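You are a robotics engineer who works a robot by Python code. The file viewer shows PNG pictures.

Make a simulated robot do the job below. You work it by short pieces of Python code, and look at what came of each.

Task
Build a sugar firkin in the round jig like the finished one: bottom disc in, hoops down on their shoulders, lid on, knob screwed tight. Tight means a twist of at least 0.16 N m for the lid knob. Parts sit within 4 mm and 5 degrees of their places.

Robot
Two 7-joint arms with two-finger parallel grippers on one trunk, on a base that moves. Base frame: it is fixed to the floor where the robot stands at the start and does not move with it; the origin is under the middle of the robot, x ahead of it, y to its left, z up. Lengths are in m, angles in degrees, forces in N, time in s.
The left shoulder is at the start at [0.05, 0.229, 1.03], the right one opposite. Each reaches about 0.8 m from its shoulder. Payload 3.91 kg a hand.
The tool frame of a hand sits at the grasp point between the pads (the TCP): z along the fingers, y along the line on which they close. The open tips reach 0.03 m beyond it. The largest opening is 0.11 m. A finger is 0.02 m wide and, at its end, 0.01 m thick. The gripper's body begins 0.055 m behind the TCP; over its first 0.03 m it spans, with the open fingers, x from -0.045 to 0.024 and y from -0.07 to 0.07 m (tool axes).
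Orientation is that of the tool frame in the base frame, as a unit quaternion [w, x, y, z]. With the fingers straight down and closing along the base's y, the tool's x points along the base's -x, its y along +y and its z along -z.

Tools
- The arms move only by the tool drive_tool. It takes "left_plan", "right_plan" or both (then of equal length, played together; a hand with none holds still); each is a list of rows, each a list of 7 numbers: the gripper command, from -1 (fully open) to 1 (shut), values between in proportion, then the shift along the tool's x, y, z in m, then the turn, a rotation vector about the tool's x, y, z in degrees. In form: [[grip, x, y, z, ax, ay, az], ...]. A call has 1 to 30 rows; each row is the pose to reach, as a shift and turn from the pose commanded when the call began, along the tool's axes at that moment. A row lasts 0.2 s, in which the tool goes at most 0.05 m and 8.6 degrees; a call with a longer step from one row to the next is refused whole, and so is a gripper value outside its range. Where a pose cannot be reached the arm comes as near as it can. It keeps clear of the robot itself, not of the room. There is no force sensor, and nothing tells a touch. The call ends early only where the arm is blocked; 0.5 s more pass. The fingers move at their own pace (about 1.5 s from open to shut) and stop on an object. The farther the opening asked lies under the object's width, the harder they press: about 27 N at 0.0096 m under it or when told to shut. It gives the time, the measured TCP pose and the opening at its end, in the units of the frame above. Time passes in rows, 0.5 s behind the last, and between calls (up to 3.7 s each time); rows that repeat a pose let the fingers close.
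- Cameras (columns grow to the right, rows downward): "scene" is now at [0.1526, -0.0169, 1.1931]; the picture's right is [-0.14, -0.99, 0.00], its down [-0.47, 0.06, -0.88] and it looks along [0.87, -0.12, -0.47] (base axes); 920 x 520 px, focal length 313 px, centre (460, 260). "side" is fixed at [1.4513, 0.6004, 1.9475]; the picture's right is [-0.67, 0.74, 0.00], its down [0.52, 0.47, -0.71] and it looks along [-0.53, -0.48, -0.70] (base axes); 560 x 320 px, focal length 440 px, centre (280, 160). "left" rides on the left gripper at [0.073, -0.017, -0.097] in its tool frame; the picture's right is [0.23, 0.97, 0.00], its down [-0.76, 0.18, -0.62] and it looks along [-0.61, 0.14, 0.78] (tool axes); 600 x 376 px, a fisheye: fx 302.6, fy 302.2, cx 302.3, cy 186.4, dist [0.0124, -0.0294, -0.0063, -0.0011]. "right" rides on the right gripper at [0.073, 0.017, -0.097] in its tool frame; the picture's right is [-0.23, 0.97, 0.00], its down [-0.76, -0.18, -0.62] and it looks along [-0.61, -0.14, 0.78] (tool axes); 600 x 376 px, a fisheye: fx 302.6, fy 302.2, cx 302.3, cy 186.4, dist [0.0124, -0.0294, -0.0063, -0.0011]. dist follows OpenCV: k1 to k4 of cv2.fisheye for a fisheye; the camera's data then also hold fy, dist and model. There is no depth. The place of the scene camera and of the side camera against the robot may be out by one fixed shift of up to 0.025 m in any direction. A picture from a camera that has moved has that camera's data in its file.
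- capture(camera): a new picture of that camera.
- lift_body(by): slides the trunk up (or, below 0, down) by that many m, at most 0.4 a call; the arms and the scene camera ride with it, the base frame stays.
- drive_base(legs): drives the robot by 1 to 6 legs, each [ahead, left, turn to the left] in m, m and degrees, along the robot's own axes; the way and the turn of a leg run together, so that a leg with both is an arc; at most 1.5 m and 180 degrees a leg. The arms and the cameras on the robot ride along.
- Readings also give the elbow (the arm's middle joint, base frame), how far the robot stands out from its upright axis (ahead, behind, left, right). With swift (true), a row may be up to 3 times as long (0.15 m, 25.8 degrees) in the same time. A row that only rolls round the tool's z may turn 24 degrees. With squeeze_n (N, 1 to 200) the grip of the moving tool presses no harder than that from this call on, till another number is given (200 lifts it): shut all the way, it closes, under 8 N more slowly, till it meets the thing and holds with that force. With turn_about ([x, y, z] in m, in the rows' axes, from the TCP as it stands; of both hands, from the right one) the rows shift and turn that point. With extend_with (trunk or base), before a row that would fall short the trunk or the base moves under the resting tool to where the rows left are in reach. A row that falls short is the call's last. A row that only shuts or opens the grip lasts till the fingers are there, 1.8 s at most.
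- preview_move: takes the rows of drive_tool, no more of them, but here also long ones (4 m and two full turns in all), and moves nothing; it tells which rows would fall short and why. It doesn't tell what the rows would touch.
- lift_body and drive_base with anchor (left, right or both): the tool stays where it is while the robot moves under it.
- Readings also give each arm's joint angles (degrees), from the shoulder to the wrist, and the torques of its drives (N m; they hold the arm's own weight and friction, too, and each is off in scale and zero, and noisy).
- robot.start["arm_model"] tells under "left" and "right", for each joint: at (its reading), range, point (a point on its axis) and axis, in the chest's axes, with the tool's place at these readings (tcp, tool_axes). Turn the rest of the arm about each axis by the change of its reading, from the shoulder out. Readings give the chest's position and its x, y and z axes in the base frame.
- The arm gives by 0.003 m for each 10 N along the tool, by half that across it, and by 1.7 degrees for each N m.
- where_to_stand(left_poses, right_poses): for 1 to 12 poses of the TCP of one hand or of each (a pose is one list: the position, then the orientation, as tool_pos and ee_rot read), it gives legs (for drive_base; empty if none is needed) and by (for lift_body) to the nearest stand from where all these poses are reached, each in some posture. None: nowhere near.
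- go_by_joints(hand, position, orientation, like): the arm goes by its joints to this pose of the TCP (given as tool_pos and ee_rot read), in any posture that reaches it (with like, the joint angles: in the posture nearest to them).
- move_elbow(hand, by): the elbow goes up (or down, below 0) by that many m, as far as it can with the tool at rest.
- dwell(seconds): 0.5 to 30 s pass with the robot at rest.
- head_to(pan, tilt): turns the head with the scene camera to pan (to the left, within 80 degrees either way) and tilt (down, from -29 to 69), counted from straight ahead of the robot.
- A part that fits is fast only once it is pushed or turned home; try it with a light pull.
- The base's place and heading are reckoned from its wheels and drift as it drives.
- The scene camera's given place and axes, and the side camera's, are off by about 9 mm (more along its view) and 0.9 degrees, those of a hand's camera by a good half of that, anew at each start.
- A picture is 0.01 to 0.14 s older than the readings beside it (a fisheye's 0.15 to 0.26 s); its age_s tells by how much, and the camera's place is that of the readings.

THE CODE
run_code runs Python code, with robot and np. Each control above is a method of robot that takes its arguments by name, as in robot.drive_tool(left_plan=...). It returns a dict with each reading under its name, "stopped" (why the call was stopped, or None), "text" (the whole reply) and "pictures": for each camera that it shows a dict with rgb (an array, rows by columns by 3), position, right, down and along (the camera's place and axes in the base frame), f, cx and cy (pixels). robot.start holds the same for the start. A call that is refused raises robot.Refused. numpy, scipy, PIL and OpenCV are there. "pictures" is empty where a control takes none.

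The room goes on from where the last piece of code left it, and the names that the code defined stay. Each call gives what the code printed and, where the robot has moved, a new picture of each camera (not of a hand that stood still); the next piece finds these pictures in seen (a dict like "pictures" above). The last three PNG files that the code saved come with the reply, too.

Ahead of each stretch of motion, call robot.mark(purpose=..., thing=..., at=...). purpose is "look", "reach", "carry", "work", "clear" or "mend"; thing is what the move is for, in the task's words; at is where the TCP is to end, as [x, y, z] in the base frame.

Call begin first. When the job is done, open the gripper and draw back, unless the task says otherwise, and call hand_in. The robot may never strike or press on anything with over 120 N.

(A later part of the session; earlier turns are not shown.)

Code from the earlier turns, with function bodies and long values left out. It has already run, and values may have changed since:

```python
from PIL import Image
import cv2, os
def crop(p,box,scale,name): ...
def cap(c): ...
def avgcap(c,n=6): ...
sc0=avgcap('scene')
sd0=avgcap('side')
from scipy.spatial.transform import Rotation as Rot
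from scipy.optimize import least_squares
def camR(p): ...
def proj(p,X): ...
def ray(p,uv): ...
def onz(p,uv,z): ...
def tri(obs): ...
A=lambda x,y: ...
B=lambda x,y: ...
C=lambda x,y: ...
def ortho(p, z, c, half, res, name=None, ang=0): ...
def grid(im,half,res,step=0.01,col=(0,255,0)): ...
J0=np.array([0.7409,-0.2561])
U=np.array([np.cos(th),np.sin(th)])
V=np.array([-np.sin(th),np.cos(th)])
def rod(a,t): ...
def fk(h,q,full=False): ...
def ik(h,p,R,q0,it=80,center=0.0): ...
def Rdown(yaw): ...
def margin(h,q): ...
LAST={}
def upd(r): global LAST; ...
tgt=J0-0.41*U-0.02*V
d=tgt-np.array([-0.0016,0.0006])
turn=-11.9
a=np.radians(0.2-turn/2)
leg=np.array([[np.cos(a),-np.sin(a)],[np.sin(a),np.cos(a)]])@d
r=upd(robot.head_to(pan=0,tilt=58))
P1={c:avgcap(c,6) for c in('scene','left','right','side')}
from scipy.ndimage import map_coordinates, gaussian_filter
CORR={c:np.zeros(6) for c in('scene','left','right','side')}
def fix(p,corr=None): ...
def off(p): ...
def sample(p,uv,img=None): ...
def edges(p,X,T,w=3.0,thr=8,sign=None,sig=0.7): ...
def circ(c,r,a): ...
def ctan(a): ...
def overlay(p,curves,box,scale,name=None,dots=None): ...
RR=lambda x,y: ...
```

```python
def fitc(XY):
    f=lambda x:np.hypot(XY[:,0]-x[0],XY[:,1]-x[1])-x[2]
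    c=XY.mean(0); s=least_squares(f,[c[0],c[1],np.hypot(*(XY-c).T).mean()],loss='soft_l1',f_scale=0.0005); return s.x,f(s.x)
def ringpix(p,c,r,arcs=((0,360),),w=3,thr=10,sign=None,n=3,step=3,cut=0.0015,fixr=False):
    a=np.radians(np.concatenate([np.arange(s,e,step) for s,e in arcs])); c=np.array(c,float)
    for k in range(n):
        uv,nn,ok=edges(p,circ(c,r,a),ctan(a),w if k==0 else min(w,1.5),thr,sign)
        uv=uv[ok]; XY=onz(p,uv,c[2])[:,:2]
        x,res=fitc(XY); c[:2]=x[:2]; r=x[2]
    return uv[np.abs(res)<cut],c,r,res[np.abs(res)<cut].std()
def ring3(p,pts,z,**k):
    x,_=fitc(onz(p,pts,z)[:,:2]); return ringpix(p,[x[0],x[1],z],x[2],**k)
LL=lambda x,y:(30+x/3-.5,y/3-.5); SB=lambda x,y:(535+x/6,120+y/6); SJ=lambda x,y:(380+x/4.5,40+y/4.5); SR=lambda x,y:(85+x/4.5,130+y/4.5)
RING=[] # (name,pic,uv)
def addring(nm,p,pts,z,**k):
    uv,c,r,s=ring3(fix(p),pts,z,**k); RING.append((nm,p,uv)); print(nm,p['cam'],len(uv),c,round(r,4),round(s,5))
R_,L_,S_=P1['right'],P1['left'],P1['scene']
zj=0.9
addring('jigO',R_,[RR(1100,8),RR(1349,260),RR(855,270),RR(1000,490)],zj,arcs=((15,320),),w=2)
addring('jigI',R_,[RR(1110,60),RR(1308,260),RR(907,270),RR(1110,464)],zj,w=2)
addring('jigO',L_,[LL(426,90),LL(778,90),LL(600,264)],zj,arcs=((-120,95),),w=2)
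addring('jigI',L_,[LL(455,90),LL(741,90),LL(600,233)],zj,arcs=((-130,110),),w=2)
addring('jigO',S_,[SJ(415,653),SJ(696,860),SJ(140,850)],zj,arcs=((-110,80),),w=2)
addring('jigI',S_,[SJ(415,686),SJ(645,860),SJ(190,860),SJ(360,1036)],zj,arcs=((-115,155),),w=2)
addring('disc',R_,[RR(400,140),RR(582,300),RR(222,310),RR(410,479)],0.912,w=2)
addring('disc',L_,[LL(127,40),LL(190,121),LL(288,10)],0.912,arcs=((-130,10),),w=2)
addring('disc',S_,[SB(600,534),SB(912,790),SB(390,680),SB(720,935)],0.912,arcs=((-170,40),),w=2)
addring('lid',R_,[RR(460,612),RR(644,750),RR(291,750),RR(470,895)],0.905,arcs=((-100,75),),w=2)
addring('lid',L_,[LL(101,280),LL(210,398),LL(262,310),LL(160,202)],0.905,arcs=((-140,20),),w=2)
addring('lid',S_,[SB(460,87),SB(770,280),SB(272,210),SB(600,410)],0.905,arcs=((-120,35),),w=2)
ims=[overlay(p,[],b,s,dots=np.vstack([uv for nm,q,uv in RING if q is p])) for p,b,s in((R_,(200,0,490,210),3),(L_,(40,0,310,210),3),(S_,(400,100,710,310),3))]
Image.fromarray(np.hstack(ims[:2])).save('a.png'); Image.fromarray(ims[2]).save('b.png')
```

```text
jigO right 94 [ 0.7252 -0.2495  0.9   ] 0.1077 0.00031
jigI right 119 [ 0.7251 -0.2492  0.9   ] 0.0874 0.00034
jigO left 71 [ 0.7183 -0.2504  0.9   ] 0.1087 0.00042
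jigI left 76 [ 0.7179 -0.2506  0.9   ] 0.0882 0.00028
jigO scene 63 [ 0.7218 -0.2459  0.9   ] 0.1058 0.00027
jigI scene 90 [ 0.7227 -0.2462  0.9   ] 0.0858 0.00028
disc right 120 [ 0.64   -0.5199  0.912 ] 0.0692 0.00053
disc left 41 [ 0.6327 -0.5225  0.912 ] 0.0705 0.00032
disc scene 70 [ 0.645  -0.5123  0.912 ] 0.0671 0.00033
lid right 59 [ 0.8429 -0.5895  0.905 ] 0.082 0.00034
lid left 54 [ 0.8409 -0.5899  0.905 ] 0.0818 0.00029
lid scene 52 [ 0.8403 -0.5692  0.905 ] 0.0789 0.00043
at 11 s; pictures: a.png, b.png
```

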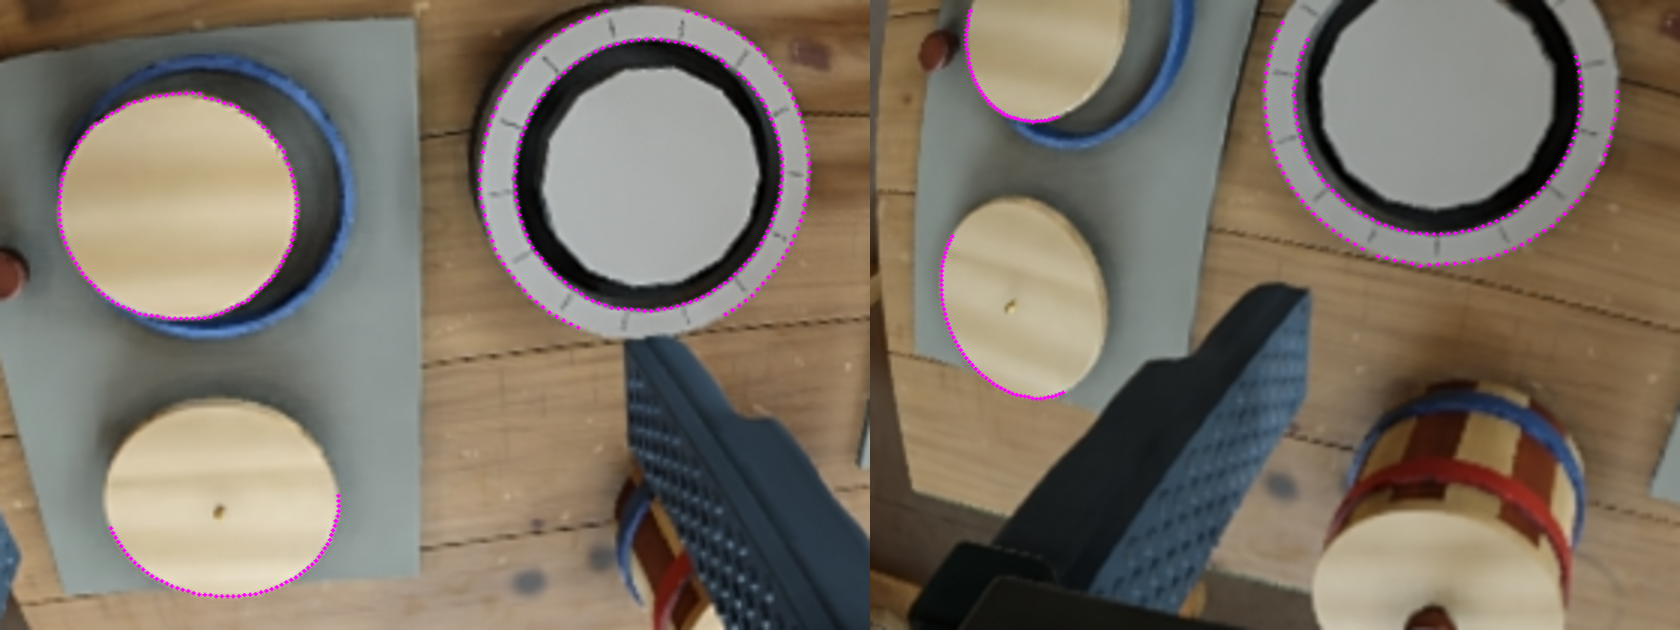

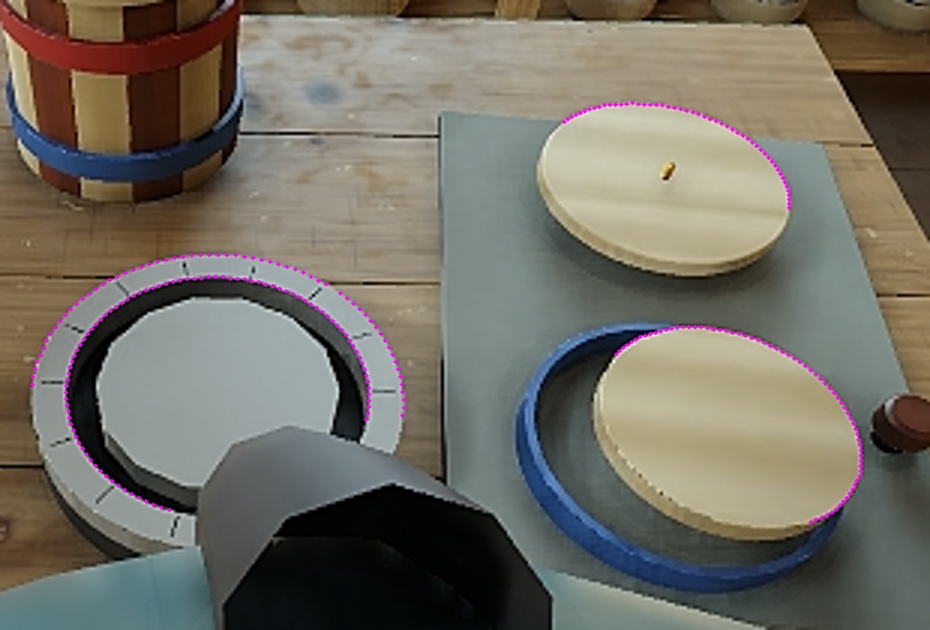

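```python
G={'jig':np.array([0.722,-0.249,0.9]),'jigr':np.array([0.108,0.0875,0.069]),'phi':np.array([np.radians(-12.)]),
   'disc':np.array([0.64,-0.52,0.912,0.069]),'lid':np.array([0.843,-0.589,0.905,0.082])}
PTS=[] # (name,pic,uv,sigma)
NS=14; DA=2*np.pi/NS
def polyres(XY,c,ap,phi):
    d=XY-c[:2]; a=np.arctan2(d[:,1],d[:,0]); a=(a-phi+DA/2)%DA-DA/2
    return np.hypot(*d.T)*np.cos(a)-ap
def corepix(p,skip=(),w=2):
    c=G['jig']; ap=G['jigr'][2]; X=[];T=[]
    for k in range(NS):
        if k in skip: continue
        a=G['phi'][0]+k*DA; n=np.array([np.cos(a),np.sin(a),0]); t=np.array([-np.sin(a),np.cos(a),0])
        for s in np.linspace(-.012,.012,7): X.append(c+ap*n+s*t); T.append(t)
    uv,n,ok=edges(p,np.array(X),np.array(T),w,10); return uv[ok]
def tickpix(p,w=4,thr=8):
    c=G['jig']; out=[]; im=gaussian_filter(p['rgb'].astype(float),(.6,.6,0)); H,W=im.shape[:2]
    for k in range(NS):
        a=G['phi'][0]+(k+.5)*DA; n=np.array([np.cos(a),np.sin(a),0]); t=np.array([-np.sin(a),np.cos(a),0])
        u0=proj(p,c+.097*n)[0]; sc=np.linalg.norm(proj(p,c+.097*n+.001*t)[0]-u0)
        if not(6<u0[0]<W-6 and 6<u0[1]<H-6): continue
        s=np.linspace(-w,w,81)/sc*.001
        X=c+np.linspace(.092,.100,9)[:,None,None]*n+s[None,:,None]*t
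        pr=sample(p,proj(p,X.reshape(-1,3)).reshape(9,81,2),im).mean((0,2))
        base=np.linspace(pr[:8].mean(),pr[-8:].mean(),81); d=base-pr
        if d.max()<thr or abs(base[0]-base[-1])>25 or not 12<d.argmax()<68: continue
        ww=np.maximum(d-.4*d.max(),0); out.append(proj(p,c+.096*n+(ww@s/ww.sum())*t)[0])
    return np.array(out).reshape(-1,2)
def obsres(nm,p,uv,g):
    if nm in('jigO','jigI','core','tick'): c=g['jig']
    else: c=g[nm]
    X=onz(p,uv,c[2]); sc=p['f']/np.linalg.norm(X-p['position'],axis=1); XY=X[:,:2]; d=XY-c[:2]
    if nm=='core': r=polyres(XY,c,g['jigr'][2],g['phi'][0])
    elif nm=='tick': r=((np.arctan2(d[:,1],d[:,0])-g['phi'][0])%DA-DA/2)*.096
    else: r=np.hypot(*d.T)-{'jigO':g['jigr'][0],'jigI':g['jigr'][1]}.get(nm,c[-1])
    return r*sc
SIGC={'scene':[.008,.008,.012,.013,.013,.013],'side':[.012,.012,.015,.013,.013,.013],'left':[.003,.003,.005,.006,.006,.006],'right':[.003,.003,.005,.006,.006,.006]}
def bundle(verbose=True,sp=0.0004,sr=0.0012):
    from scipy.sparse import lil_matrix
    pics=[]
    for o in RING+PTS:
        if not any(o[1] is q for q in pics): pics.append(o[1])
    used=set(o[0] for o in RING+PTS)|{'jig','jigr','phi'}
    keys=[k for k in G if k in used]; cams=sorted(set(p['cam'] for p in pics))
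    x0=np.concatenate([G[k] for k in keys]+[CORR[c] for c in cams]+[p.get('dp',np.zeros(6)) for p in pics])
    def unpack(x):
        g={};i=0
        for k in keys: g[k]=x[i:i+len(G[k])]; i+=len(G[k])
        cc={}
        for c in cams: cc[c]=x[i:i+6]; i+=6
        return g,cc,x[i:].reshape(-1,6)
    def f(x,det=False):
        g,cc,dp=unpack(x); fp={id(p):fix(p,cc[p['cam']]+dp[i]) for i,p in enumerate(pics)}; out=[]
        for nm,p,uv in RING:
            r=obsres(nm,fp[id(p)],uv,g)
            if det: print('  ',nm,p['cam'],p.get('id',''),len(r),'mean %.2f sd %.2f'%(r.mean(),r.std()))
            out.append(r/(0.3*max(1,np.sqrt(len(r)/12))))
        for nm,p,uv,s in PTS:
            r=proj(fp[id(p)],g[nm])[0]-uv; out.append(r/s)
            if det and np.abs(r).max()>2*s: print('  pt',nm,p['cam'],p.get('id',''),r)
        for c in cams: out.append(cc[c]/SIGC[c])
        out.append((dp/np.array([sp]*3+[sr]*3)).ravel())
        return np.concatenate(out)
    s=least_squares(f,x0,loss='soft_l1',f_scale=2.0,x_scale=0.001,max_nfev=25)
    g,cc,dp=unpack(s.x); sd=unpack(np.sqrt(np.diag(np.linalg.pinv(s.jac.T@s.jac))))
    for k in keys: G[k]=g[k].copy()
    for c in cams: CORR[c]=cc[c].copy()
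    for i,p in enumerate(pics): p['dp']=dp[i].copy()
    if verbose: f(s.x,True)
    print('cost',s.cost)
    for k in keys:
        if verbose or not k.startswith('p_'): print(k,G[k],'+-',sd[0][k])
    for c in cams: print(c,CORR[c],'+-',sd[1][c])
def fixp(p): return fix(p,CORR[p['cam']]+p.get('dp',0))
def addpt(nm,obs,s=0.7):
    if nm not in G: G[nm]=tri([(fixp(p),uv) for p,uv in obs])[0]
    for p,uv in obs: PTS.append((nm,p,np.array(uv,float),s))
addpt('p_stud',[(R_,RR(462,770)),(L_,LL(168,309)),(S_,SB(533,211))],1)
addpt('p_matRfl',[(R_,RR(764,862)),(S_,SB(75,103))])
addpt('p_matRfr',[(R_,RR(235,891)),(S_,SB(836,169)),(L_,LL(76,353))])
addpt('p_matRnr',[(R_,RR(46,115)),(S_,SB(1187,1187))])
addpt('p_matLfr',[(L_,LL(813,495)),(S_,SR(1341,74))])
addpt('p_knot',[(R_,RR(1350,82)),(L_,LL(846,30)),(S_,SJ(63,1057))],1)
addpt('p_knot2',[(R_,RR(928,873)),(L_,LL(441,487)),(S_,SJ(575,409))],1)
addpt('p_mknob',[(L_,LL(587,642)),(S_,SJ(262,80))],1)
bundle()
for p in (R_,L_,S_):
    t=tickpix(fixp(p)); print(len(t),np.degrees(obsres('tick',fixp(p),t,G)/.096*.55/300))
```

```text
code11:65: RuntimeWarning: invalid value encountered in sqrt
  g,cc,dp=unpack(s.x); sd=unpack(np.sqrt(np.diag(np.linalg.pinv(s.jac.T@s.jac))))
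   jigO right  94 mean 0.02 sd 0.15
   jigI right  119 mean -0.04 sd 0.19
   jigO left  71 mean 0.04 sd 0.23
   jigI left  76 mean -0.09 sd 0.15
   jigO scene  63 mean -0.07 sd 0.14
   jigI scene  90 mean 0.12 sd 0.13
   disc right  120 mean 0.05 sd 0.29
   disc left  41 mean 0.00 sd 0.15
   disc scene  70 mean -0.05 sd 0.14
   lid right  59 mean 0.02 sd 0.16
   lid left  54 mean -0.00 sd 0.11
   lid scene  52 mean -0.02 sd 0.16
cost 31.792056207626228
jig [ 0.7197 -0.2455  0.9101] +- [0.0044 0.0027 0.0095]
jigr [ 0.1061  0.0862 -0.1246] +- [0.0018 0.0014    nan]
phi [-0.1585] +- [0.]
disc [ 0.6375 -0.5123  0.9199  0.068 ] +- [0.0038 0.005  0.0098 0.0012]
lid [ 0.8427 -0.5819  0.906   0.0813] +- [0.0066 0.0066 0.0105 0.0016]
p_stud [ 0.8406 -0.5812  0.9175] +- [0.0071 0.0072 0.0108]
p_matRfl [ 0.9769 -0.4776  0.8769] +- [0.0096 0.0055 0.0114]
p_matRfr [ 0.8891 -0.7467  0.875 ] +- [0.0083 0.0106 0.012 ]
p_matRnr [ 0.5008 -0.6167  0.873 ] +- [0.0037 0.0071 0.0111]
p_matLfr [ 1.0166 -0.1004  0.8748] +- [0.0106 0.0045 0.0116]
p_knot [ 0.6789 -0.1011  0.867 ] +- [0.0044 0.004  0.0109]
p_knot2 [ 1.0284 -0.3981  0.8675] +- [0.0106 0.0048 0.0119]
p_mknob [ 1.0105 -0.2374  1.0519] +- [0.0106 0.0036 0.0085]
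left [-0.0019  0.0019  0.0035  0.0002  0.006   0.0025] +- [0.0029 0.0026 0.0038 0.0037 0.0043 0.0039]
right [ 0.0001 -0.0021 -0.0021  0.0004  0.0096 -0.0004] +- [0.0029 0.0025 0.0037 0.0032 0.0044 0.0037]
scene [-0.0051  0.0021 -0.012   0.0088  0.0076  0.016 ] +- [0.0028 0.004  0.0037 0.0033 0.004  0.0044]
5 [-2.9692 -2.8908 -3.1627 -3.1308 -3.0787]
0 []
2 [-3.3398 -3.5587]
at 11 s; pictures: none, as the robot has not moved
```

```python
G['phi'][0]=np.radians(-12.2); G['jigr'][2]=0.069
CH=np.array([0.2852,-0.1508,1.2201]); HD=-9.5; RC=Rot.from_euler('z',HD,degrees=True).as_matrix()
def ikw(h,p,R,q0=None,**k): return ik(h,RC.T@(np.array(p)-CH),RC.T@R,LAST[h+'_joint angles'] if q0 is None else q0,**k)
def rimpose(c,r,az,tilt,cam_in,half):
    """hand at azimuth az (deg, base) of a ring with centre c (z = contact height); fingers at +-half"""
    n=np.array([np.cos(np.radians(az)),np.sin(np.radians(az)),0]); t=np.radians(tilt); up=np.array([0,0,1.])
    z=-n*np.sin(t)-up*np.cos(t); xo=n*np.cos(t)-up*np.sin(t)
    x=-xo if cam_in else xo; R=np.c_[x,np.cross(z,x),z]
    corner=np.array(c)+n*np.sqrt(r*r-half*half)
    return corner+0.01*xo-0.03*z,R
for nm,c,r,tilt in(('disc',[0.6375,-0.5123,0.915],.069,15),('jig',[0.72,-0.2455,0.915],.069,15),('blue',[0.6375,-0.5123,0.885],.09,28),('jigtop',[0.72,-0.2455,1.08],.09,28),('red',[0.955,0.05,0.885],.086,28)):
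  for ax in (60,80,100,120):
    s=nm+' ax%d '%ax
    for h,az in(('left',ax),('right',ax+180)):
      for ci in (0,1):
        p,R=rimpose(c,r,az,tilt,ci,.035); best=None
        for j7 in(-150,0,150):
            q0=np.array(LAST[h+'_joint angles'],float); q0[6]=j7
            q,e=ikw(h,p,R,q0,center=.3,it=50)
            if best is None or e<best[1]-1e-4: best=(q,e)
        s+=' | %s%s %s %.3f'%(h[0],'in' if ci else 'out',np.round(best[0][[1,3,5,6]]).astype(int),best[1])
    print(s)
```

```text
disc ax60  | lout [-23  44  74 135] 0.001 | lin [-23  44  74 -45] 0.001 | rout [ 84 111  63 135] 0.000 | rin [ 84 111  64 -45] 0.000
disc ax80  | lout [-19  61  62 168] 0.000 | lin [-18  61  68 -12] 0.000 | rout [ 78 101  69 111] 0.000 | rin [ 78 101  70 -69] 0.000
disc ax100  | lout [ -18   69   66 -161] 0.000 | lin [-18  69  68  19] 0.000 | rout [70 92 76 90] 0.000 | rin [ 70  92  76 -90] 0.000
disc ax120  | lout [ -21   71   72 -135] 0.000 | lin [-21  71  74  45] 0.000 | rout [62 85 81 71] 0.000 | rin [  62   85   81 -109] 0.000
jig ax60  | lout [ 26  88  66 128] 0.000 | lin [ 26  88  69 -51] 0.000 | rout [  31  113   42 -172] 0.002 | rin [ 40 112  63   4] 0.000
jig ax80  | lout [ 30  99  59 157] 0.000 | lin [ 31  99  64 -23] 0.000 | rout [ 38 103  62 154] 0.000 | rin [ 38 103  65 -26] 0.000
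jig ax100  | lout [  31  109   57 -171] 0.000 | lin [ 32 109  62   8] 0.000 | rout [ 33  91  67 126] 0.000 | rin [ 33  91  69 -54] 0.000
jig ax120  | lout [  29  115   63 -140] 0.000 | lin [ 29 115  64  40] 0.000 | rout [ 25  79  74 101] 0.000 | rin [ 26  79  75 -79] 0.000
blue ax60  | lout [-12  52  59 127] 0.000 | lin [-12  52  61 -53] 0.000 | rout [ 138  103  -32 -143] 0.000 | rin [ 88 103  50 -69] 0.000
blue ax80  | lout [-15  74  27 160] 0.000 | lin [ -5  74  50 -11] 0.000 | rout [78 88 65 89] 0.000 | rin [ 78  88  65 -91] 0.000
blue ax100  | lout [  -8   86   46 -146] 0.000 | lin [-6 86 51 31] 0.000 | rout [65 73 77 71] 0.000 | rin [  65   73   78 -109] 0.000
blue ax120  | lout [ -13   88   63 -117] 0.000 | lin [-13  88  63  63] 0.000 | rout [53 60 87 53] 0.000 | rin [  53   60   88 -127] 0.000
jigtop ax60  | lout [ 34  87  74 117] 0.000 | lin [ 34  87  76 -61] 0.000 | rout [ 50 122  47 171] 0.000 | rin [ 55 122  62  -3] 0.000
jigtop ax80  | lout [ 41 105  58 143] 0.000 | lin [ 43 105  66 -32] 0.000 | rout [ 49 107  63 141] 0.000 | rin [ 50 107  68 -36] 0.000
jigtop ax100  | lout [ 31 120  30 162] 0.000 | lin [ 47 120  60   2] 0.000 | rout [ 40  89  76 115] 0.000 | rin [ 41  89  77 -64] 0.000
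jigtop ax120  | lout [  43  130   66 -140] 0.000 | lin [ 43 130  61  41] 0.000 | rout [27 70 88 90] 0.000 | rin [ 27  70  88 -89] 0.000
red ax60  | lout [31 19 85 54] 0.086 | lin [  24    5   89 -131] 0.084 | rout [-23  22  48 151] 0.028 | rin [-23  22  48 -29] 0.028
red ax80  | lout [34 19 81 69] 0.039 | lin [  34   19   83 -110] 0.039 | rout [-23  15  51 121] 0.061 | rin [-23   4  59 -65] 0.094
red ax100  | lout [43 35 70 92] 0.000 | lin [ 43  35  71 -88] 0.000 | rout [-23  12  53  99] 0.105 | rin [-23  12 -53  99] 0.105
red ax120  | lout [ 58  67  52 128] 0.000 | lin [ 58  67  52 -52] 0.000 | rout [-15  19  70  81] 0.179 | rin [-15  19  70 -97] 0.180
at 11 s; pictures: none, as the robot has not moved
```

```python
from scipy.spatial.transform import Slerp
def q2R(q): return Rot.from_quat([q[1],q[2],q[3],q[0]]).as_matrix()
def R2q(R): q=Rot.from_matrix(R).as_quat(); return [float(q[3]),float(q[0]),float(q[1]),float(q[2])]
def mount(h):
    s=-1 if h=='left' else 1; a=np.radians(13.18)*s; b=np.radians(38.5)
    e=np.array([np.cos(a),np.sin(a),0]); rt=np.array([-np.sin(a),np.cos(a),0]); al=-e*np.sin(b)+np.array([0,0,np.cos(b)])
    return 0.075*e+np.array([0,0,-0.097]),np.c_[rt,np.cross(al,rt),al]
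def toolfrom(p):
    t,M=mount(p['cam']); R=camR(p)@M.T; return p['position']-R@t,R
CMD={}; GW={'left':0.11,'right':0.11}
for h in('left','right'):
    p,R=toolfrom(P1[h]); print(h,p,LAST[h+'_tool_pos'],np.array(R2q(R)),LAST[h+'_ee_rot'])
    CMD[h]=[(p+np.array(LAST[h+'_tool_pos']))/2,R]
def g_of(w): return float(np.clip(1-w/0.055,-1,1))
def dense(p0,R0,w0,wps,rad=0.04):
    """wps: list of (p,R,w); R,w may be None. Corner-rounded dense path."""
    P=[np.array(p0,float)];Rs=[R0];W=[w0]
    for p,R,w in wps: P.append(np.array(p,float)); Rs.append(Rs[-1] if R is None else R); W.append(W[-1] if w is None else w)
    n=len(P)-1; sl=Slerp(np.arange(n+1),Rot.from_matrix(np.array(Rs))); P=np.array(P)
    s=np.linspace(0,n,n*100+1); X=np.stack([np.interp(s,np.arange(n+1),P[:,k]) for k in range(3)],1)
    rads=np.broadcast_to(rad,(max(n-1,1),))
    for i in range(1,n):
        la=np.linalg.norm(P[i]-P[i-1]); lb=np.linalg.norm(P[i+1]-P[i])
        if la<1e-4 or lb<1e-4 or rads[i-1]<=0: continue
        fa=min(.5,rads[i-1]/la); fb=min(.5,rads[i-1]/lb); A_=P[i]+(P[i-1]-P[i])*fa; B_=P[i]+(P[i+1]-P[i])*fb
        m=(s>=i-fa)&(s<=i+fb); t=np.where(s[m]<i,(s[m]-(i-fa))/fa/2,.5+(s[m]-i)/fb/2)[:,None]
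        X[m]=(1-t)**2*A_+2*t*(1-t)*P[i]+t*t*B_
    return X,sl(s),np.interp(s,np.arange(n+1),W)
def plan(wd,v=0.042,om=8.0,roll=None,rad=0.04,v0=0.015,v1=0.008,acc=0.012,vseg=None):
    D={h:dense(CMD[h][0],CMD[h][1],GW[h],w,rad) for h,w in wd.items()}
    dl=0;dt=0
    for h,(X,Rr,W) in D.items():
        l=np.linalg.norm(np.diff(X,axis=0),axis=1); rv=np.degrees((Rr[:-1].inv()*Rr[1:]).as_rotvec()); a=np.linalg.norm(rv,axis=1)
        o=om if roll is None else np.where(np.hypot(rv[:,0],rv[:,1])<0.02*a+1e-9,roll,om)
        dl=np.maximum(dl,np.maximum(l,a/o*v))
    dl=dl+1e-9; S=np.r_[0,np.cumsum(dl)]; sm=(S[1:]+S[:-1])/2
    vv=np.full(len(dl),float(v)) if vseg is None else np.repeat(np.array(vseg,float),100)
    vv[0]=min(vv[0],v0); vv[-1]=min(vv[-1],v1)
    for i in range(1,len(vv)): vv[i]=min(vv[i],np.sqrt(vv[i-1]**2+2*acc*dl[i]))
    for i in range(len(vv)-2,-1,-1): vv[i]=min(vv[i],np.sqrt(vv[i+1]**2+2*acc*dl[i]))
    T=np.r_[0,np.cumsum(dl/vv)]; n=max(1,int(np.ceil(T[-1]-1e-6))); idx=np.interp(np.arange(1,n+1)/n*T[-1],T,np.arange(len(T)))
    out={}
    for h,(X,Rr,W) in D.items():
        ii=np.arange(len(X)); Rk=Slerp(ii,Rr)(np.clip(idx,0,len(X)-1)).as_matrix()
        out[h]=[(np.array([np.interp(i,ii,X[:,k]) for k in range(3)]),Rk[j],float(np.interp(i,ii,W))) for j,i in enumerate(idx)]
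    return out
def rows(h,seq,base=None):
    p0,R0=CMD[h] if base is None else base
    return [[g_of(w)]+[float(x) for x in R0.T@(p-p0)]+[float(x) for x in np.degrees(Rot.from_matrix(R0.T@R).as_rotvec())] for p,R,w in seq]
def preview(pl):
    n=len(next(iter(pl.values()))); k=int(np.ceil(n/30))
    r=robot.preview_move(**{h+'_plan':rows(h,s[::-1][::k][::-1]) for h,s in pl.items()}); print(n,'rows:',r['text']); return r
LOG=[]
def meas(h): return np.array(LAST[h+'_tool_pos']),q2R(LAST[h+'_ee_rot'])
def report(hs):
    for h in hs:
        p,R=meas(h); print(h,'t',LAST['time_s'],'pos',p,'err mm',np.round((p-CMD[h][0])*1e3,1),'rot',np.round(np.degrees(Rot.from_matrix(R@CMD[h][1].T).as_rotvec()),2),'w',LAST[h+'_width'],'q',np.round(LAST[h+'_joint angles']).astype(int))
def run(pl,quiet=False,**kw):
    n=len(next(iter(pl.values())))
    for i in range(0,n,30):
        part={h:s[i:i+30] for h,s in pl.items()}
        r=upd(robot.drive_tool(**{h+'_plan':rows(h,s) for h,s in part.items()},**kw))
        for h,s in part.items(): CMD[h]=[s[-1][0].copy(),s[-1][1].copy()]; GW[h]=s[-1][2]
        LOG.append(({h:(CMD[h][0].copy(),CMD[h][1].copy()) for h in CMD},dict(LAST)))
        if r['stopped']:
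            print('STOPPED',r['text']); report(pl); raise RuntimeError('stopped')
    if not quiet: report(pl)
    return r
DC=np.array([0.6375,-0.5123,0.915]); AX=85; TILT=21
pl_,Rl=rimpose(DC,.069,AX,TILT,1,.03); pr_,Rr=rimpose(DC,.069,AX+180,TILT,1,.03)
print(pl_,pr_)
nl=np.array([np.cos(np.radians(AX)),np.sin(np.radians(AX)),0]); UP=np.array([0,0,1.])
pl=plan({'left':[(pl_+.03*nl+.06*UP,Rl,.07),(pl_,Rl,.07)],'right':[(pr_-.03*nl+.06*UP,Rr,.07),(pr_,Rr,.07)]})
preview(pl);
```

```text
left [ 0.7009 -0.1172  1.3455] [0.7003, -0.1165, 1.3467] [ 0.0006  0.0831  0.9965 -0.0012] [-0.001, 0.082, 0.997, 0.0]
right [ 0.601  -0.4223  1.3225] [0.6008, -0.4226, 1.3221] [0.0008 0.0825 0.9966 0.0003] [-0.001, 0.082, 0.997, 0.0]
[ 0.6447 -0.4304  0.9394] [ 0.6303 -0.5942  0.9394]
16 rows: every row is in reach
at 11 s; pictures: scene, side
```

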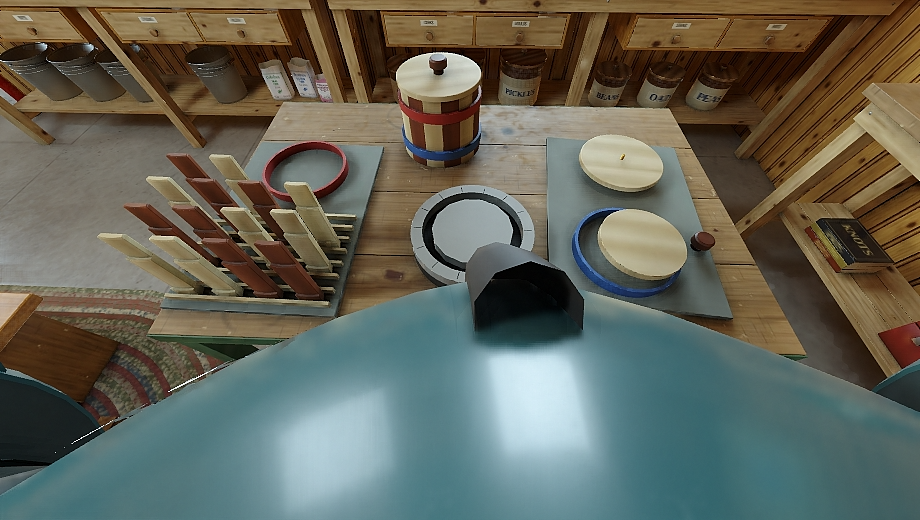

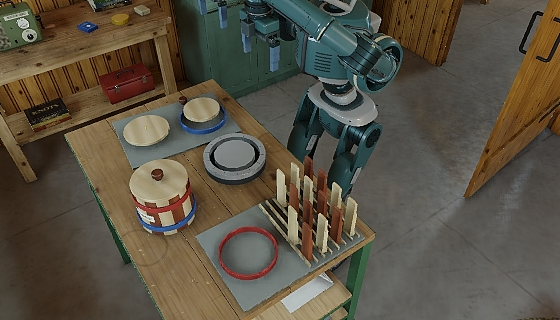

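```python
def between(h,p,R,f):
    p0,R0=CMD[h]; return p0+(p-p0)*f, R0@Rot.from_rotvec(Rot.from_matrix(R0.T@R).as_rotvec()*f).as_matrix()
hl=pl_+.025*nl+.05*UP; hr=pr_-.025*nl+.05*UP
a,Ra=between('left',hl,Rl,.58); b,Rb=between('right',hr,Rr,.58); a[2]-=0.02
robot.mark(purpose='reach',thing='bottom disc',at=[float(x) for x in pr_])
run(plan({'left':[(a,Ra,.085)],'right':[(b,Rb,.085)]}))
NP=[0]
def snap(c,n=4):
    ps=[cap(c) for i in range(n)]; p=dict(ps[-1]); p['rgb']=np.mean([q['rgb'].astype(float) for q in ps],0).round().astype(np.uint8)
    p['cam']=c; NP[0]+=1; p['id']=NP[0]; p['read']=dict(LAST); p['cmd']={h:(CMD[h][0].copy(),CMD[h][1].copy()) for h in CMD}
    if c in CMD:
        t,R=toolfrom(p); print('snap',c,p['id'],'cam-tool vs cmd mm',np.round((t-CMD[c][0])*1e3,1),'deg',np.round(np.degrees(Rot.from_matrix(R@CMD[c][1].T).as_rotvec()),2),'spread',np.ptp([q['position'] for q in ps],axis=0))
    return p
L2=snap('left'); R2=snap('right'); print(LAST['chest position'])
```

```text
left t 13.7 pos [ 0.6683 -0.2821  1.119 ] err mm [-1.1  2.2 -0.2] rot [0.33 0.12 0.08] w 0.0859 q [ 118    9 -107   92  -56   67  -51]
right t 13.7 pos [ 0.6169 -0.5373  1.129 ] err mm [ 0.2 -0.8 -0.2] rot [-0.36 -0.05 -0.11] w 0.0859 q [ 123   72 -112  108  -65   94  -95]
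snap left 1 cam-tool vs cmd mm [-2.2  0.9 -0.1] deg [0.4  0.11 0.05] spread [0. 0. 0.]
snap right 2 cam-tool vs cmd mm [ 0.1  0.1 -1.3] deg [-0.32 -0.08 -0.2 ] spread [0. 0. 0.]
[0.286, -0.1506, 1.2189]
at 14 s; pictures: scene, right, left, side
```

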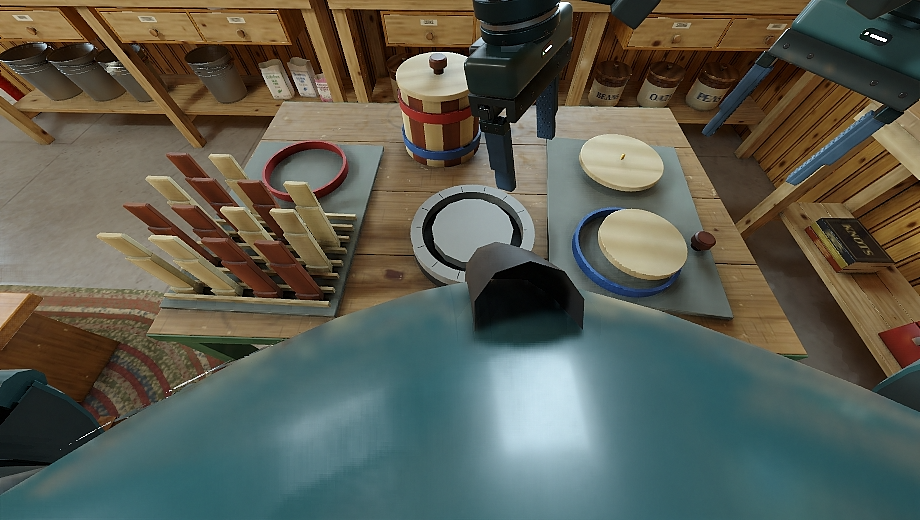

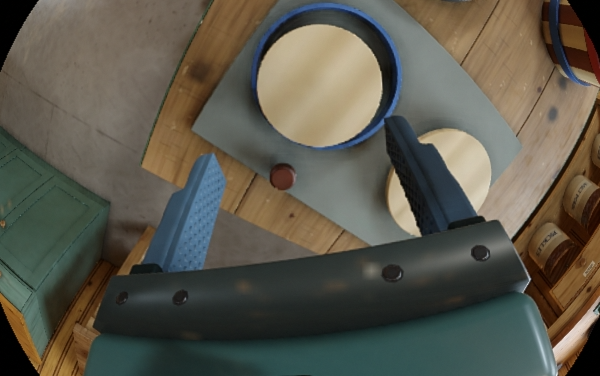

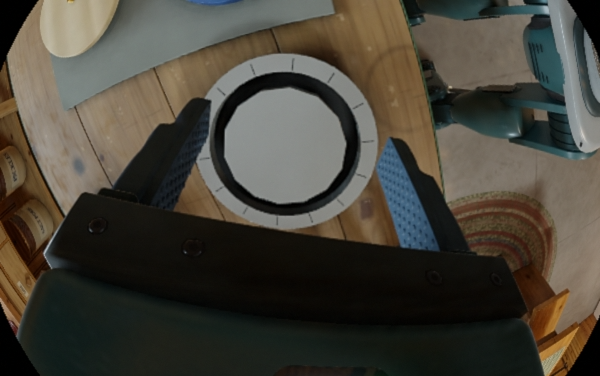

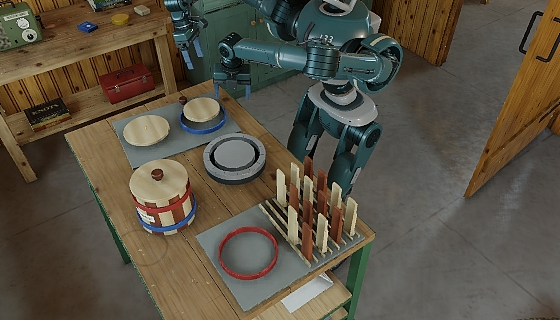

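```python
for h in('left','right'): P1[h]['read']={h+'_width':0.11}
def handmask(p,dil=5):
    H,W=p['rgb'].shape[:2]; m=np.zeros((H,W),np.uint8)
    if p['cam'] not in CMD: return m>0
    t,R=toolfrom(p); w=p['read'][p['cam']+'_width']/2; q=fix(p)
    for s in(-1,1):
        pts=[[x,s*(w+y),z] for x in(-.0105,.0105) for (y,z) in((0,.031),(.011,.031),(.018,.005),(.022,-.02),(.024,-.06),(0,-.06),(0,0),(0,-.03))]
        cv2.fillConvexPoly(m,cv2.convexHull(np.round(proj(q,t+np.array(pts)@R.T)).astype(np.int32)),1)
    poly=np.array([[0,290],[90,275],[300,255],[500,215],[600,200],[600,376],[0,376]])
    if p['cam']=='left': poly=np.array([[0,170],[75,188],[300,228],[510,252],[600,270],[600,376],[0,376]])
    cv2.fillPoly(m,[poly.astype(np.int32)],1)
    return cv2.dilate(m,np.ones((2*dil+1,2*dil+1),np.uint8))>0
def keep(p,uv,m=None):
    m=handmask(p) if m is None else m; i=np.round(uv).astype(int); H,W=m.shape
    ok=(i[:,0]>1)&(i[:,0]<W-2)&(i[:,1]>1)&(i[:,1]<H-2); ok[ok]=~m[i[ok,1],i[ok,0]]; return uv[ok]
def autoring(nm,p,arcs=((0,360),),w=5,add=True,thr=10,sign=None,cut=0.8):
    q=fixp(p); c=np.array(G['jig'] if nm in('jigO','jigI') else G[nm][:3]); r={'jigO':G['jigr'][0],'jigI':G['jigr'][1]}.get(nm) or G[nm][3]
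    a=np.radians(np.concatenate([np.arange(s,e,3.) for s,e in arcs])); m=handmask(p)
    for k in range(3):
        uv,nn,ok=edges(q,circ(c,r,a),ctan(a),w if k==0 else 1.5,thr,sign); uv=keep(p,uv[ok],m)
        X=onz(q,uv,c[2]); x,res=fitc(X[:,:2]); c[:2]=x[:2]; r=x[2]
    rp=res*p['f']/np.linalg.norm(X-q['position'],axis=1); uv=uv[np.abs(rp)<cut]
    print(nm,p['cam'],p.get('id'),len(uv),c,round(r,4),'sd px',round(rp[np.abs(rp)<cut].std(),2))
    if add: RING.append((nm,p,uv))
    return uv,c,r
def showobs(p,box=None,s=2.3,name='a.png',curves=()):
    d=[uv for nm,q,uv in RING if q is p]+[uv[None] for nm,q,uv,_ in PTS if q is p]
    return overlay(fixp(p),curves,box or (0,0,p['rgb'].shape[1],p['rgb'].shape[0]),s,name,dots=np.vstack(d) if d else None)
autoring('jigI',L2,w=6,sign=1); autoring('jigO',L2,w=6,sign=-1); autoring('disc',R2,w=6,sign=-1)
showobs(L2,(150,30,420,250),5,'a.png'); showobs(R2,(180,0,530,250),4,'b.png');
```

```text
jigI left 1 27 [ 0.7201 -0.3331  0.9101] 0.0192 sd px 0.41
jigO left 1 4 [ 0.7247 -0.2461  0.9101] 0.1043 sd px 0.31
disc right 2 15 [ 0.6385 -0.5093  0.9199] 0.0729 sd px 0.47
at 14 s; pictures: a.png, b.png
```

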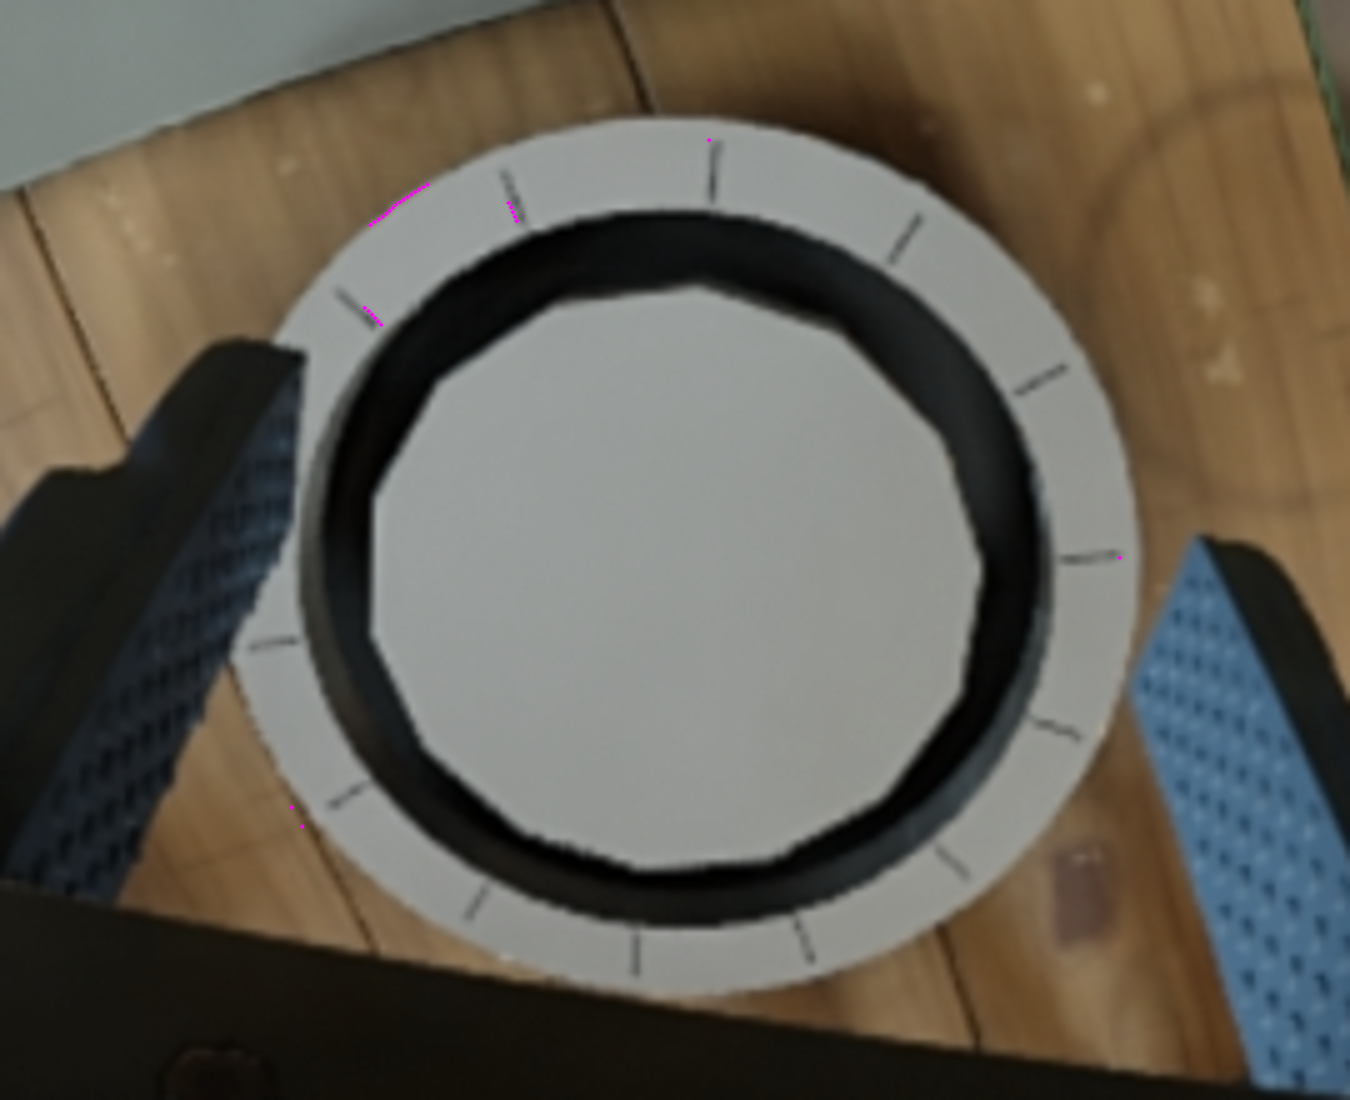

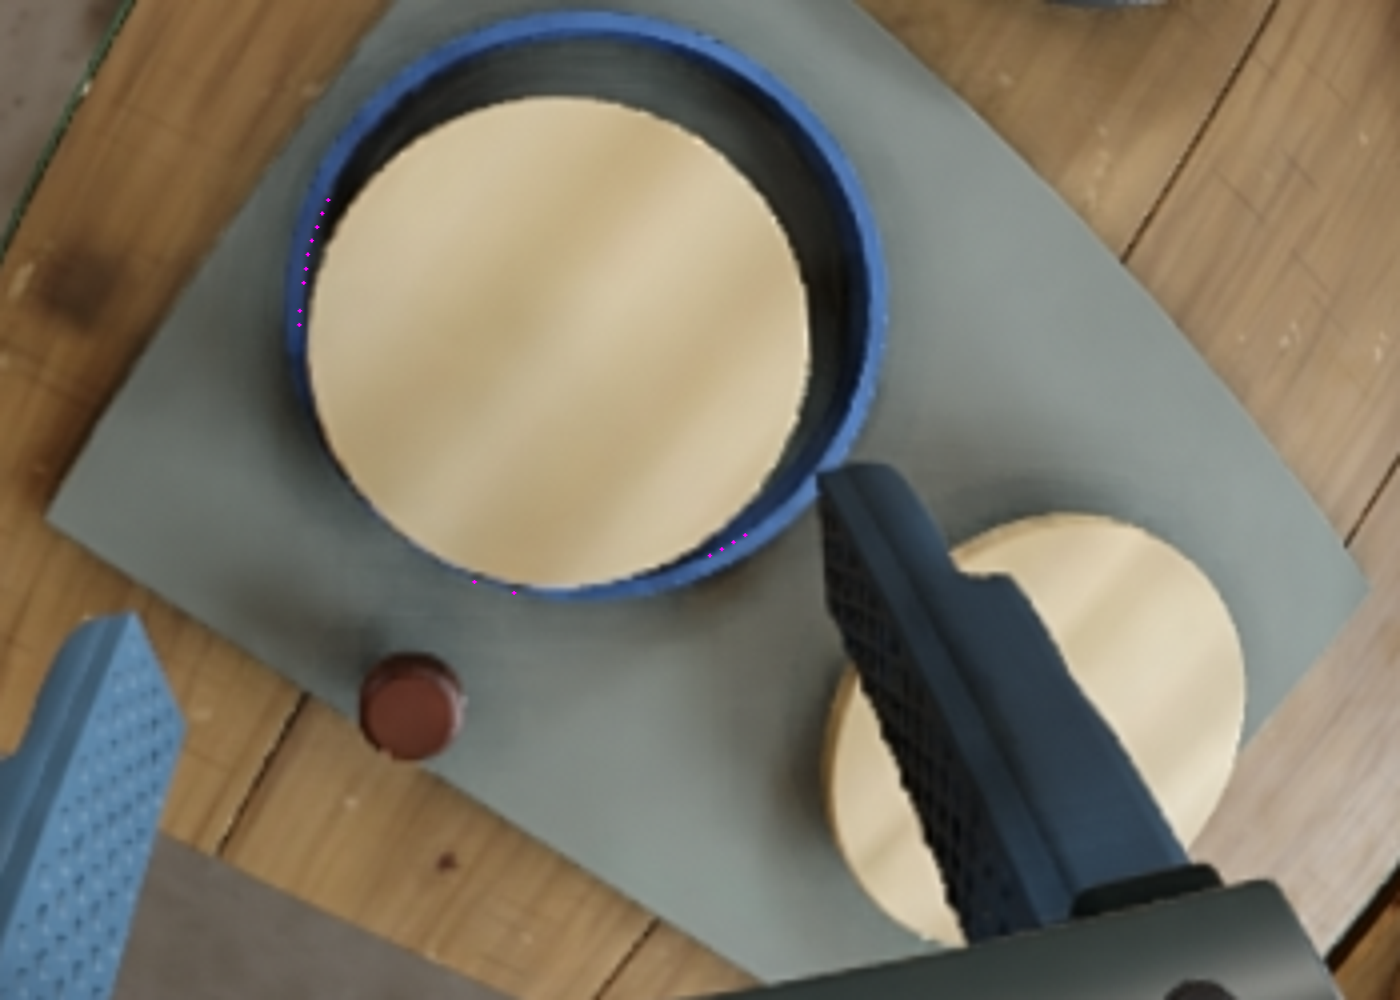

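```python
del RING[-3:]
autoring('jigI',L2,w=6,sign=-1); autoring('jigO',L2,w=6); autoring('disc',R2,w=6,sign=1); autoring('lid',R2,w=6,sign=1,arcs=((-120,60),))
a=lambda x,y:(180+x/4-.5,y/4-.5); b=lambda x,y:(150+x/5-.5,30+y/5-.5)
addpt('p_matRnr',[(R2,a(47,518))]); addpt('p_matRfl',[(R2,a(1367,590)),(L2,(65.5,109))]); addpt('p_knot',[(L2,b(1083,897))],1.2)
addpt('p_spot',[(R2,a(447,861)),(R_,RR(71,510)),(S_,SB(1083,660))]); addpt('p_matRnl',[(R_,RR(756,28)),(L2,(334,13.5))],1)
def bundle(verbose=True,sp=0.0006,sr=0.001,free=None):
    pics=[]
    for o in RING+PTS:
        if not any(o[1] is q for q in pics): pics.append(o[1])
    used=set(o[0] for o in RING+PTS)|{'jig','jigr','phi'}|({'tip'} if TIPS else set())
    keys=[k for k in G if k in used]; cams=sorted(set(p['cam'] for p in pics))
    x0=np.concatenate([G[k] for k in keys]+[CORR[c] for c in cams]+[p.get('dp',np.zeros(6)) for p in pics])
    def unpack(x):
        g={};i=0
        for k in keys: g[k]=x[i:i+len(G[k])]; i+=len(G[k])
        cc={}
        for c in cams: cc[c]=x[i:i+6]; i+=6
        return g,cc,x[i:].reshape(-1,6)
    def f(x,det=False):
        g,cc,dp=unpack(x); fp={id(p):fix(p,cc[p['cam']]+dp[i]) for i,p in enumerate(pics)}; out=[]
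        for nm,p,uv in RING:
            r=obsres(nm,fp[id(p)],uv,g)
            if det: print('  ',nm,p['cam'],p.get('id',''),len(r),'mean %.2f sd %.2f'%(r.mean(),r.std()))
            out.append(r/(0.3*max(1,np.sqrt(len(r)/12))))
        for nm,p,uv,s in PTS:
            r=proj(fp[id(p)],g[nm])[0]-uv; out.append(r/s)
            if det and np.abs(r).max()>1.5*s: print('  pt',nm,p['cam'],p.get('id',''),r)
        for h,w,sx,sy,uv in TIPS:
            t=g['tip']; r=proj(toolcam(h,cc[h]),[sx*t[0],sy*(w/2+t[1]),t[2]])[0]-uv; out.append(r/0.7)
            if det: print('  tip',h,w,sx,sy,r)
        if TIPS: out.append((g['tip']-[.01,0,.03])/[.0005,.0005,.0007])
        for c in cams: out.append(cc[c]/SIGC[c])
        out.append((dp/np.array([sp]*3+[sr]*3)).ravel()); out.append((x-x0)/0.3)
        return np.concatenate(out)
    s=least_squares(f,x0,loss='soft_l1',f_scale=2.0,x_scale=0.001,max_nfev=20)
    g,cc,dp=unpack(s.x); sd=unpack(np.sqrt(np.abs(np.diag(np.linalg.pinv(s.jac.T@s.jac)))))
    for k in keys: G[k]=g[k].copy()
    for c in cams: CORR[c]=cc[c].copy()
    for i,p in enumerate(pics): p['dp']=dp[i].copy()
    if verbose: f(s.x,True); print('dp mm/mrad',[(p['cam'][0],p.get('id'),np.round(p['dp']*1e3,1).tolist()) for p in pics])
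    print('cost',s.cost)
    for k in keys:
        if verbose or not k.startswith('p_'): print(k,G[k],'+-',sd[0][k])
    for c in cams: print(c,CORR[c],'+-',sd[1][c])
def toolcam(h,corr=None):
    t,M=mount(h); p={k:P1[h][k] for k in('f','fy','cx','cy','dist','model','cam')}; p['position']=t; p['right'],p['down'],p['along']=M.T
    return fix(p,corr)
G['tip']=np.array([.01,0,.03])
TIPS=[('left',.0859,1,-1,np.array(b(306,352))),('left',.0859,1,1,np.array(b(1201,535))),('left',.0859,-1,1,np.array(b(1130,693))),
      ('right',.0859,1,-1,np.array(a(134,611))),('right',.0859,-1,-1,np.array(a(187,722))),('right',.0859,1,1,np.array(a(816,474))),
      ('right',.1099,1,-1,np.array(RR(104,711))),('right',.1099,-1,-1,np.array(RR(166,840))),('right',.1099,1,1,np.array(RR(1072,511))),
      ('left',.11,1,-1,np.array(LL(471,288))),('left',.11,1,1,np.array(LL(1143,428))),('left',.11,-1,1,np.array(LL(1099,513)))]
bundle()
q=fixp(L2); t=tickpix(q,w=6); d=onz(q,t,G['jig'][2])-G['jig']; print(np.degrees((np.arctan2(d[:,1],d[:,0])-G['phi'][0])%DA-DA/2))
```

```text
jigI left 1 100 [ 0.7199 -0.2468  0.9101] 0.0853 sd px 0.2
jigO left 1 77 [ 0.72   -0.2468  0.9101] 0.105 sd px 0.17
disc right 2 120 [ 0.6368 -0.5134  0.9199] 0.0669 sd px 0.18
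lid right 2 14 [ 0.8386 -0.5814  0.906 ] 0.08 sd px 0.09
   jigO right  94 mean 0.06 sd 0.16
   jigI right  119 mean -0.04 sd 0.19
   jigO left  71 mean 0.07 sd 0.22
   jigI left  76 mean -0.09 sd 0.15
   jigO scene  63 mean -0.07 sd 0.16
   jigI scene  90 mean 0.07 sd 0.14
   disc right  120 mean 0.10 sd 0.28
   disc left  41 mean 0.04 sd 0.16
   disc scene  70 mean -0.03 sd 0.13
   lid right  59 mean 0.04 sd 0.17
   lid left  54 mean -0.03 sd 0.10
   lid scene  52 mean -0.00 sd 0.15
   jigI left 1 100 mean 0.03 sd 0.20
   jigO left 1 77 mean -0.03 sd 0.17
   disc right 2 120 mean -0.06 sd 0.18
   lid right 2 14 mean -0.01 sd 0.09
  tip left 0.0859 1 -1 [ 0.365  -0.0714]
  tip left 0.0859 1 1 [-0.455  -0.0903]
  tip left 0.0859 -1 1 [ 0.2128 -0.7181]
  tip right 0.0859 1 -1 [-0.135   0.2342]
  tip right 0.0859 -1 -1 [-0.1262  1.3715]
  tip right 0.0859 1 1 [ 0.2658 -0.821 ]
  tip right 0.1099 1 -1 [ 0.0235 -0.0478]
  tip right 0.1099 -1 -1 [ 0.2882 -0.7831]
  tip right 0.1099 1 1 [-0.1294  0.1421]
  tip left 0.11 1 -1 [-0.1124  0.5912]
  tip left 0.11 1 1 [-0.1485 -0.3112]
  tip left 0.11 -1 1 [0.1948 1.2414]
dp mm/mrad [('r', None, [0.0, -0.3, 0.6, 0.3, 0.4, 0.1]), ('l', None, [0.6, -0.4, -0.0, 0.3, 0.7, 0.7]), ('s', None, [-0.0, 0.0, -0.0, 0.0, 0.0, 0.1]), ('l', 1, [-0.6, 0.0, -0.3, 0.0, -0.6, -0.4]), ('r', 2, [-0.2, 0.4, -0.5, -0.3, -0.3, 0.0])]
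cost 55.674477684688895
jig [ 0.7209 -0.2423  0.9024] +- [0.0008 0.0006 0.0018]
jigr [0.1076 0.0874 0.069 ] +- [0.0003 0.0002 0.3   ]
phi [-0.2129] +- [0.3]
disc [ 0.6372 -0.5132  0.9111  0.069 ] +- [0.0007 0.0007 0.002  0.0003]
lid [ 0.845  -0.5837  0.8969  0.0824] +- [0.0012 0.0011 0.0023 0.0004]
p_stud [ 0.843  -0.5833  0.9086] +- [0.0032 0.0033 0.0046]
p_matRfl [ 0.9826 -0.4804  0.8642] +- [0.0033 0.0015 0.0037]
p_matRfr [ 0.8919 -0.7512  0.8647] +- [0.0033 0.0043 0.0046]
p_matRnr [ 0.4978 -0.6175  0.865 ] +- [0.0011 0.0016 0.0031]
p_matLfr [ 1.0218 -0.0956  0.8672] +- [0.005  0.0016 0.0053]
p_knot [ 0.68   -0.0956  0.8584] +- [0.0015 0.0015 0.0036]
p_knot2 [ 1.0335 -0.3975  0.8583] +- [0.0051 0.0023 0.0055]
p_mknob [ 1.0161 -0.2351  1.046 ] +- [0.0056 0.0019 0.0041]
p_spot [ 0.664  -0.7065  0.8579] +- [0.0015 0.0029 0.0041]
p_matRnl [ 0.5896 -0.3448  0.8611] +- [0.0013 0.0012 0.0078]
tip [0.0095 0.0002 0.0301] +- [0.0002 0.0004 0.0007]
left [0.0005 0.0047 0.0041 0.0032 0.0074 0.0056] +- [0.0003 0.0006 0.0013 0.0022 0.002  0.0018]
right [-0.0001 -0.002  -0.0029  0.004   0.0094  0.0015] +- [0.0004 0.0006 0.0013 0.0023 0.0021 0.0017]
scene [-0.008   0.0053 -0.0133  0.0068  0.006   0.0192] +- [0.0015 0.0016 0.0015 0.0026 0.0027 0.0024]
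[-0.51   -0.5278 -0.5842 -0.4148 -0.423  -0.3524 -0.492  -0.4266 -0.4333 -0.3679 -0.3703 -0.3786 -1.1405 -0.5189]
at 14 s; pictures: none, as the robot has not moved
```

```python
G['phi'][0]-=np.radians(.45)
for p in (L2,R_,L_,S_):
    q=fixp(p); t=keep(p,tickpix(q)); t=t[np.abs(obsres('tick',q,t,G))<.8]; RING.append(('tick',p,t))
    c=keep(p,corepix(q,skip=(7,8,9) if p is S_ else ())); r=obsres('core',q,c,G); print(p['cam'],len(t),len(c),np.round(np.median(r),2),np.round(r.std(),2))
    RING.append(('core',p,c[np.abs(r-np.median(r))<.8]))
bundle(False)
for nm,p,uv in RING:
    if nm in('core','tick'): r=obsres(nm,fixp(p),uv,G); print(nm,p['cam'],r.mean().round(2),r.std().round(2))
aa=np.radians(np.arange(0,361,3)); d=G['disc']; l=G['lid']
zm=0.864
cur=[circ(d[:3],d[3],aa),circ(d[:3]-.010*UP,d[3],aa),circ(l[:3],l[3],aa),circ(l[:3]-.008*UP,l[3],aa),circ([d[0],d[1],zm],.091,aa),circ([d[0],d[1],zm+.016],.091,aa),circ([d[0],d[1],zm+.016],.085,aa)]
overlay(fixp(S_),cur,(560,125,730,305),7,'a.png');
```

```text
left 11 98 0.52 0.15
right 12 98 0.37 0.18
left 9 78 0.5 0.33
scene 11 77 0.25 0.2
cost 69.70750549889787
jig [ 0.7211 -0.2424  0.9022] +- [0.0007 0.0005 0.0018]
jigr [0.1077 0.0875 0.0697] +- [0.0003 0.0002 0.0002]
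phi [-0.2208] +- [0.002]
disc [ 0.6373 -0.5133  0.9114  0.069 ] +- [0.0007 0.0007 0.0019 0.0003]
lid [ 0.8452 -0.5838  0.8973  0.0824] +- [0.0012 0.0011 0.0021 0.0004]
tip [0.0095 0.0003 0.0301] +- [0.0002 0.0004 0.0007]
left [0.0006 0.0047 0.004  0.0028 0.0068 0.0054] +- [0.0003 0.0005 0.0012 0.0019 0.0018 0.0017]
right [-0.0001 -0.0021 -0.0031  0.0031  0.0094  0.0013] +- [0.0004 0.0006 0.0013 0.0021 0.002  0.0016]
scene [-0.0083  0.0052 -0.0136  0.0069  0.0065  0.0188] +- [0.0013 0.0014 0.0015 0.0022 0.0023 0.0022]
tick left 0.02 0.07
core left -0.04 0.15
tick right 0.04 0.06
core right 0.04 0.17
tick left -0.06 0.09
core left 0.16 0.26
tick scene -0.03 0.08
core scene -0.11 0.13
at 14 s; pictures: a.png
```

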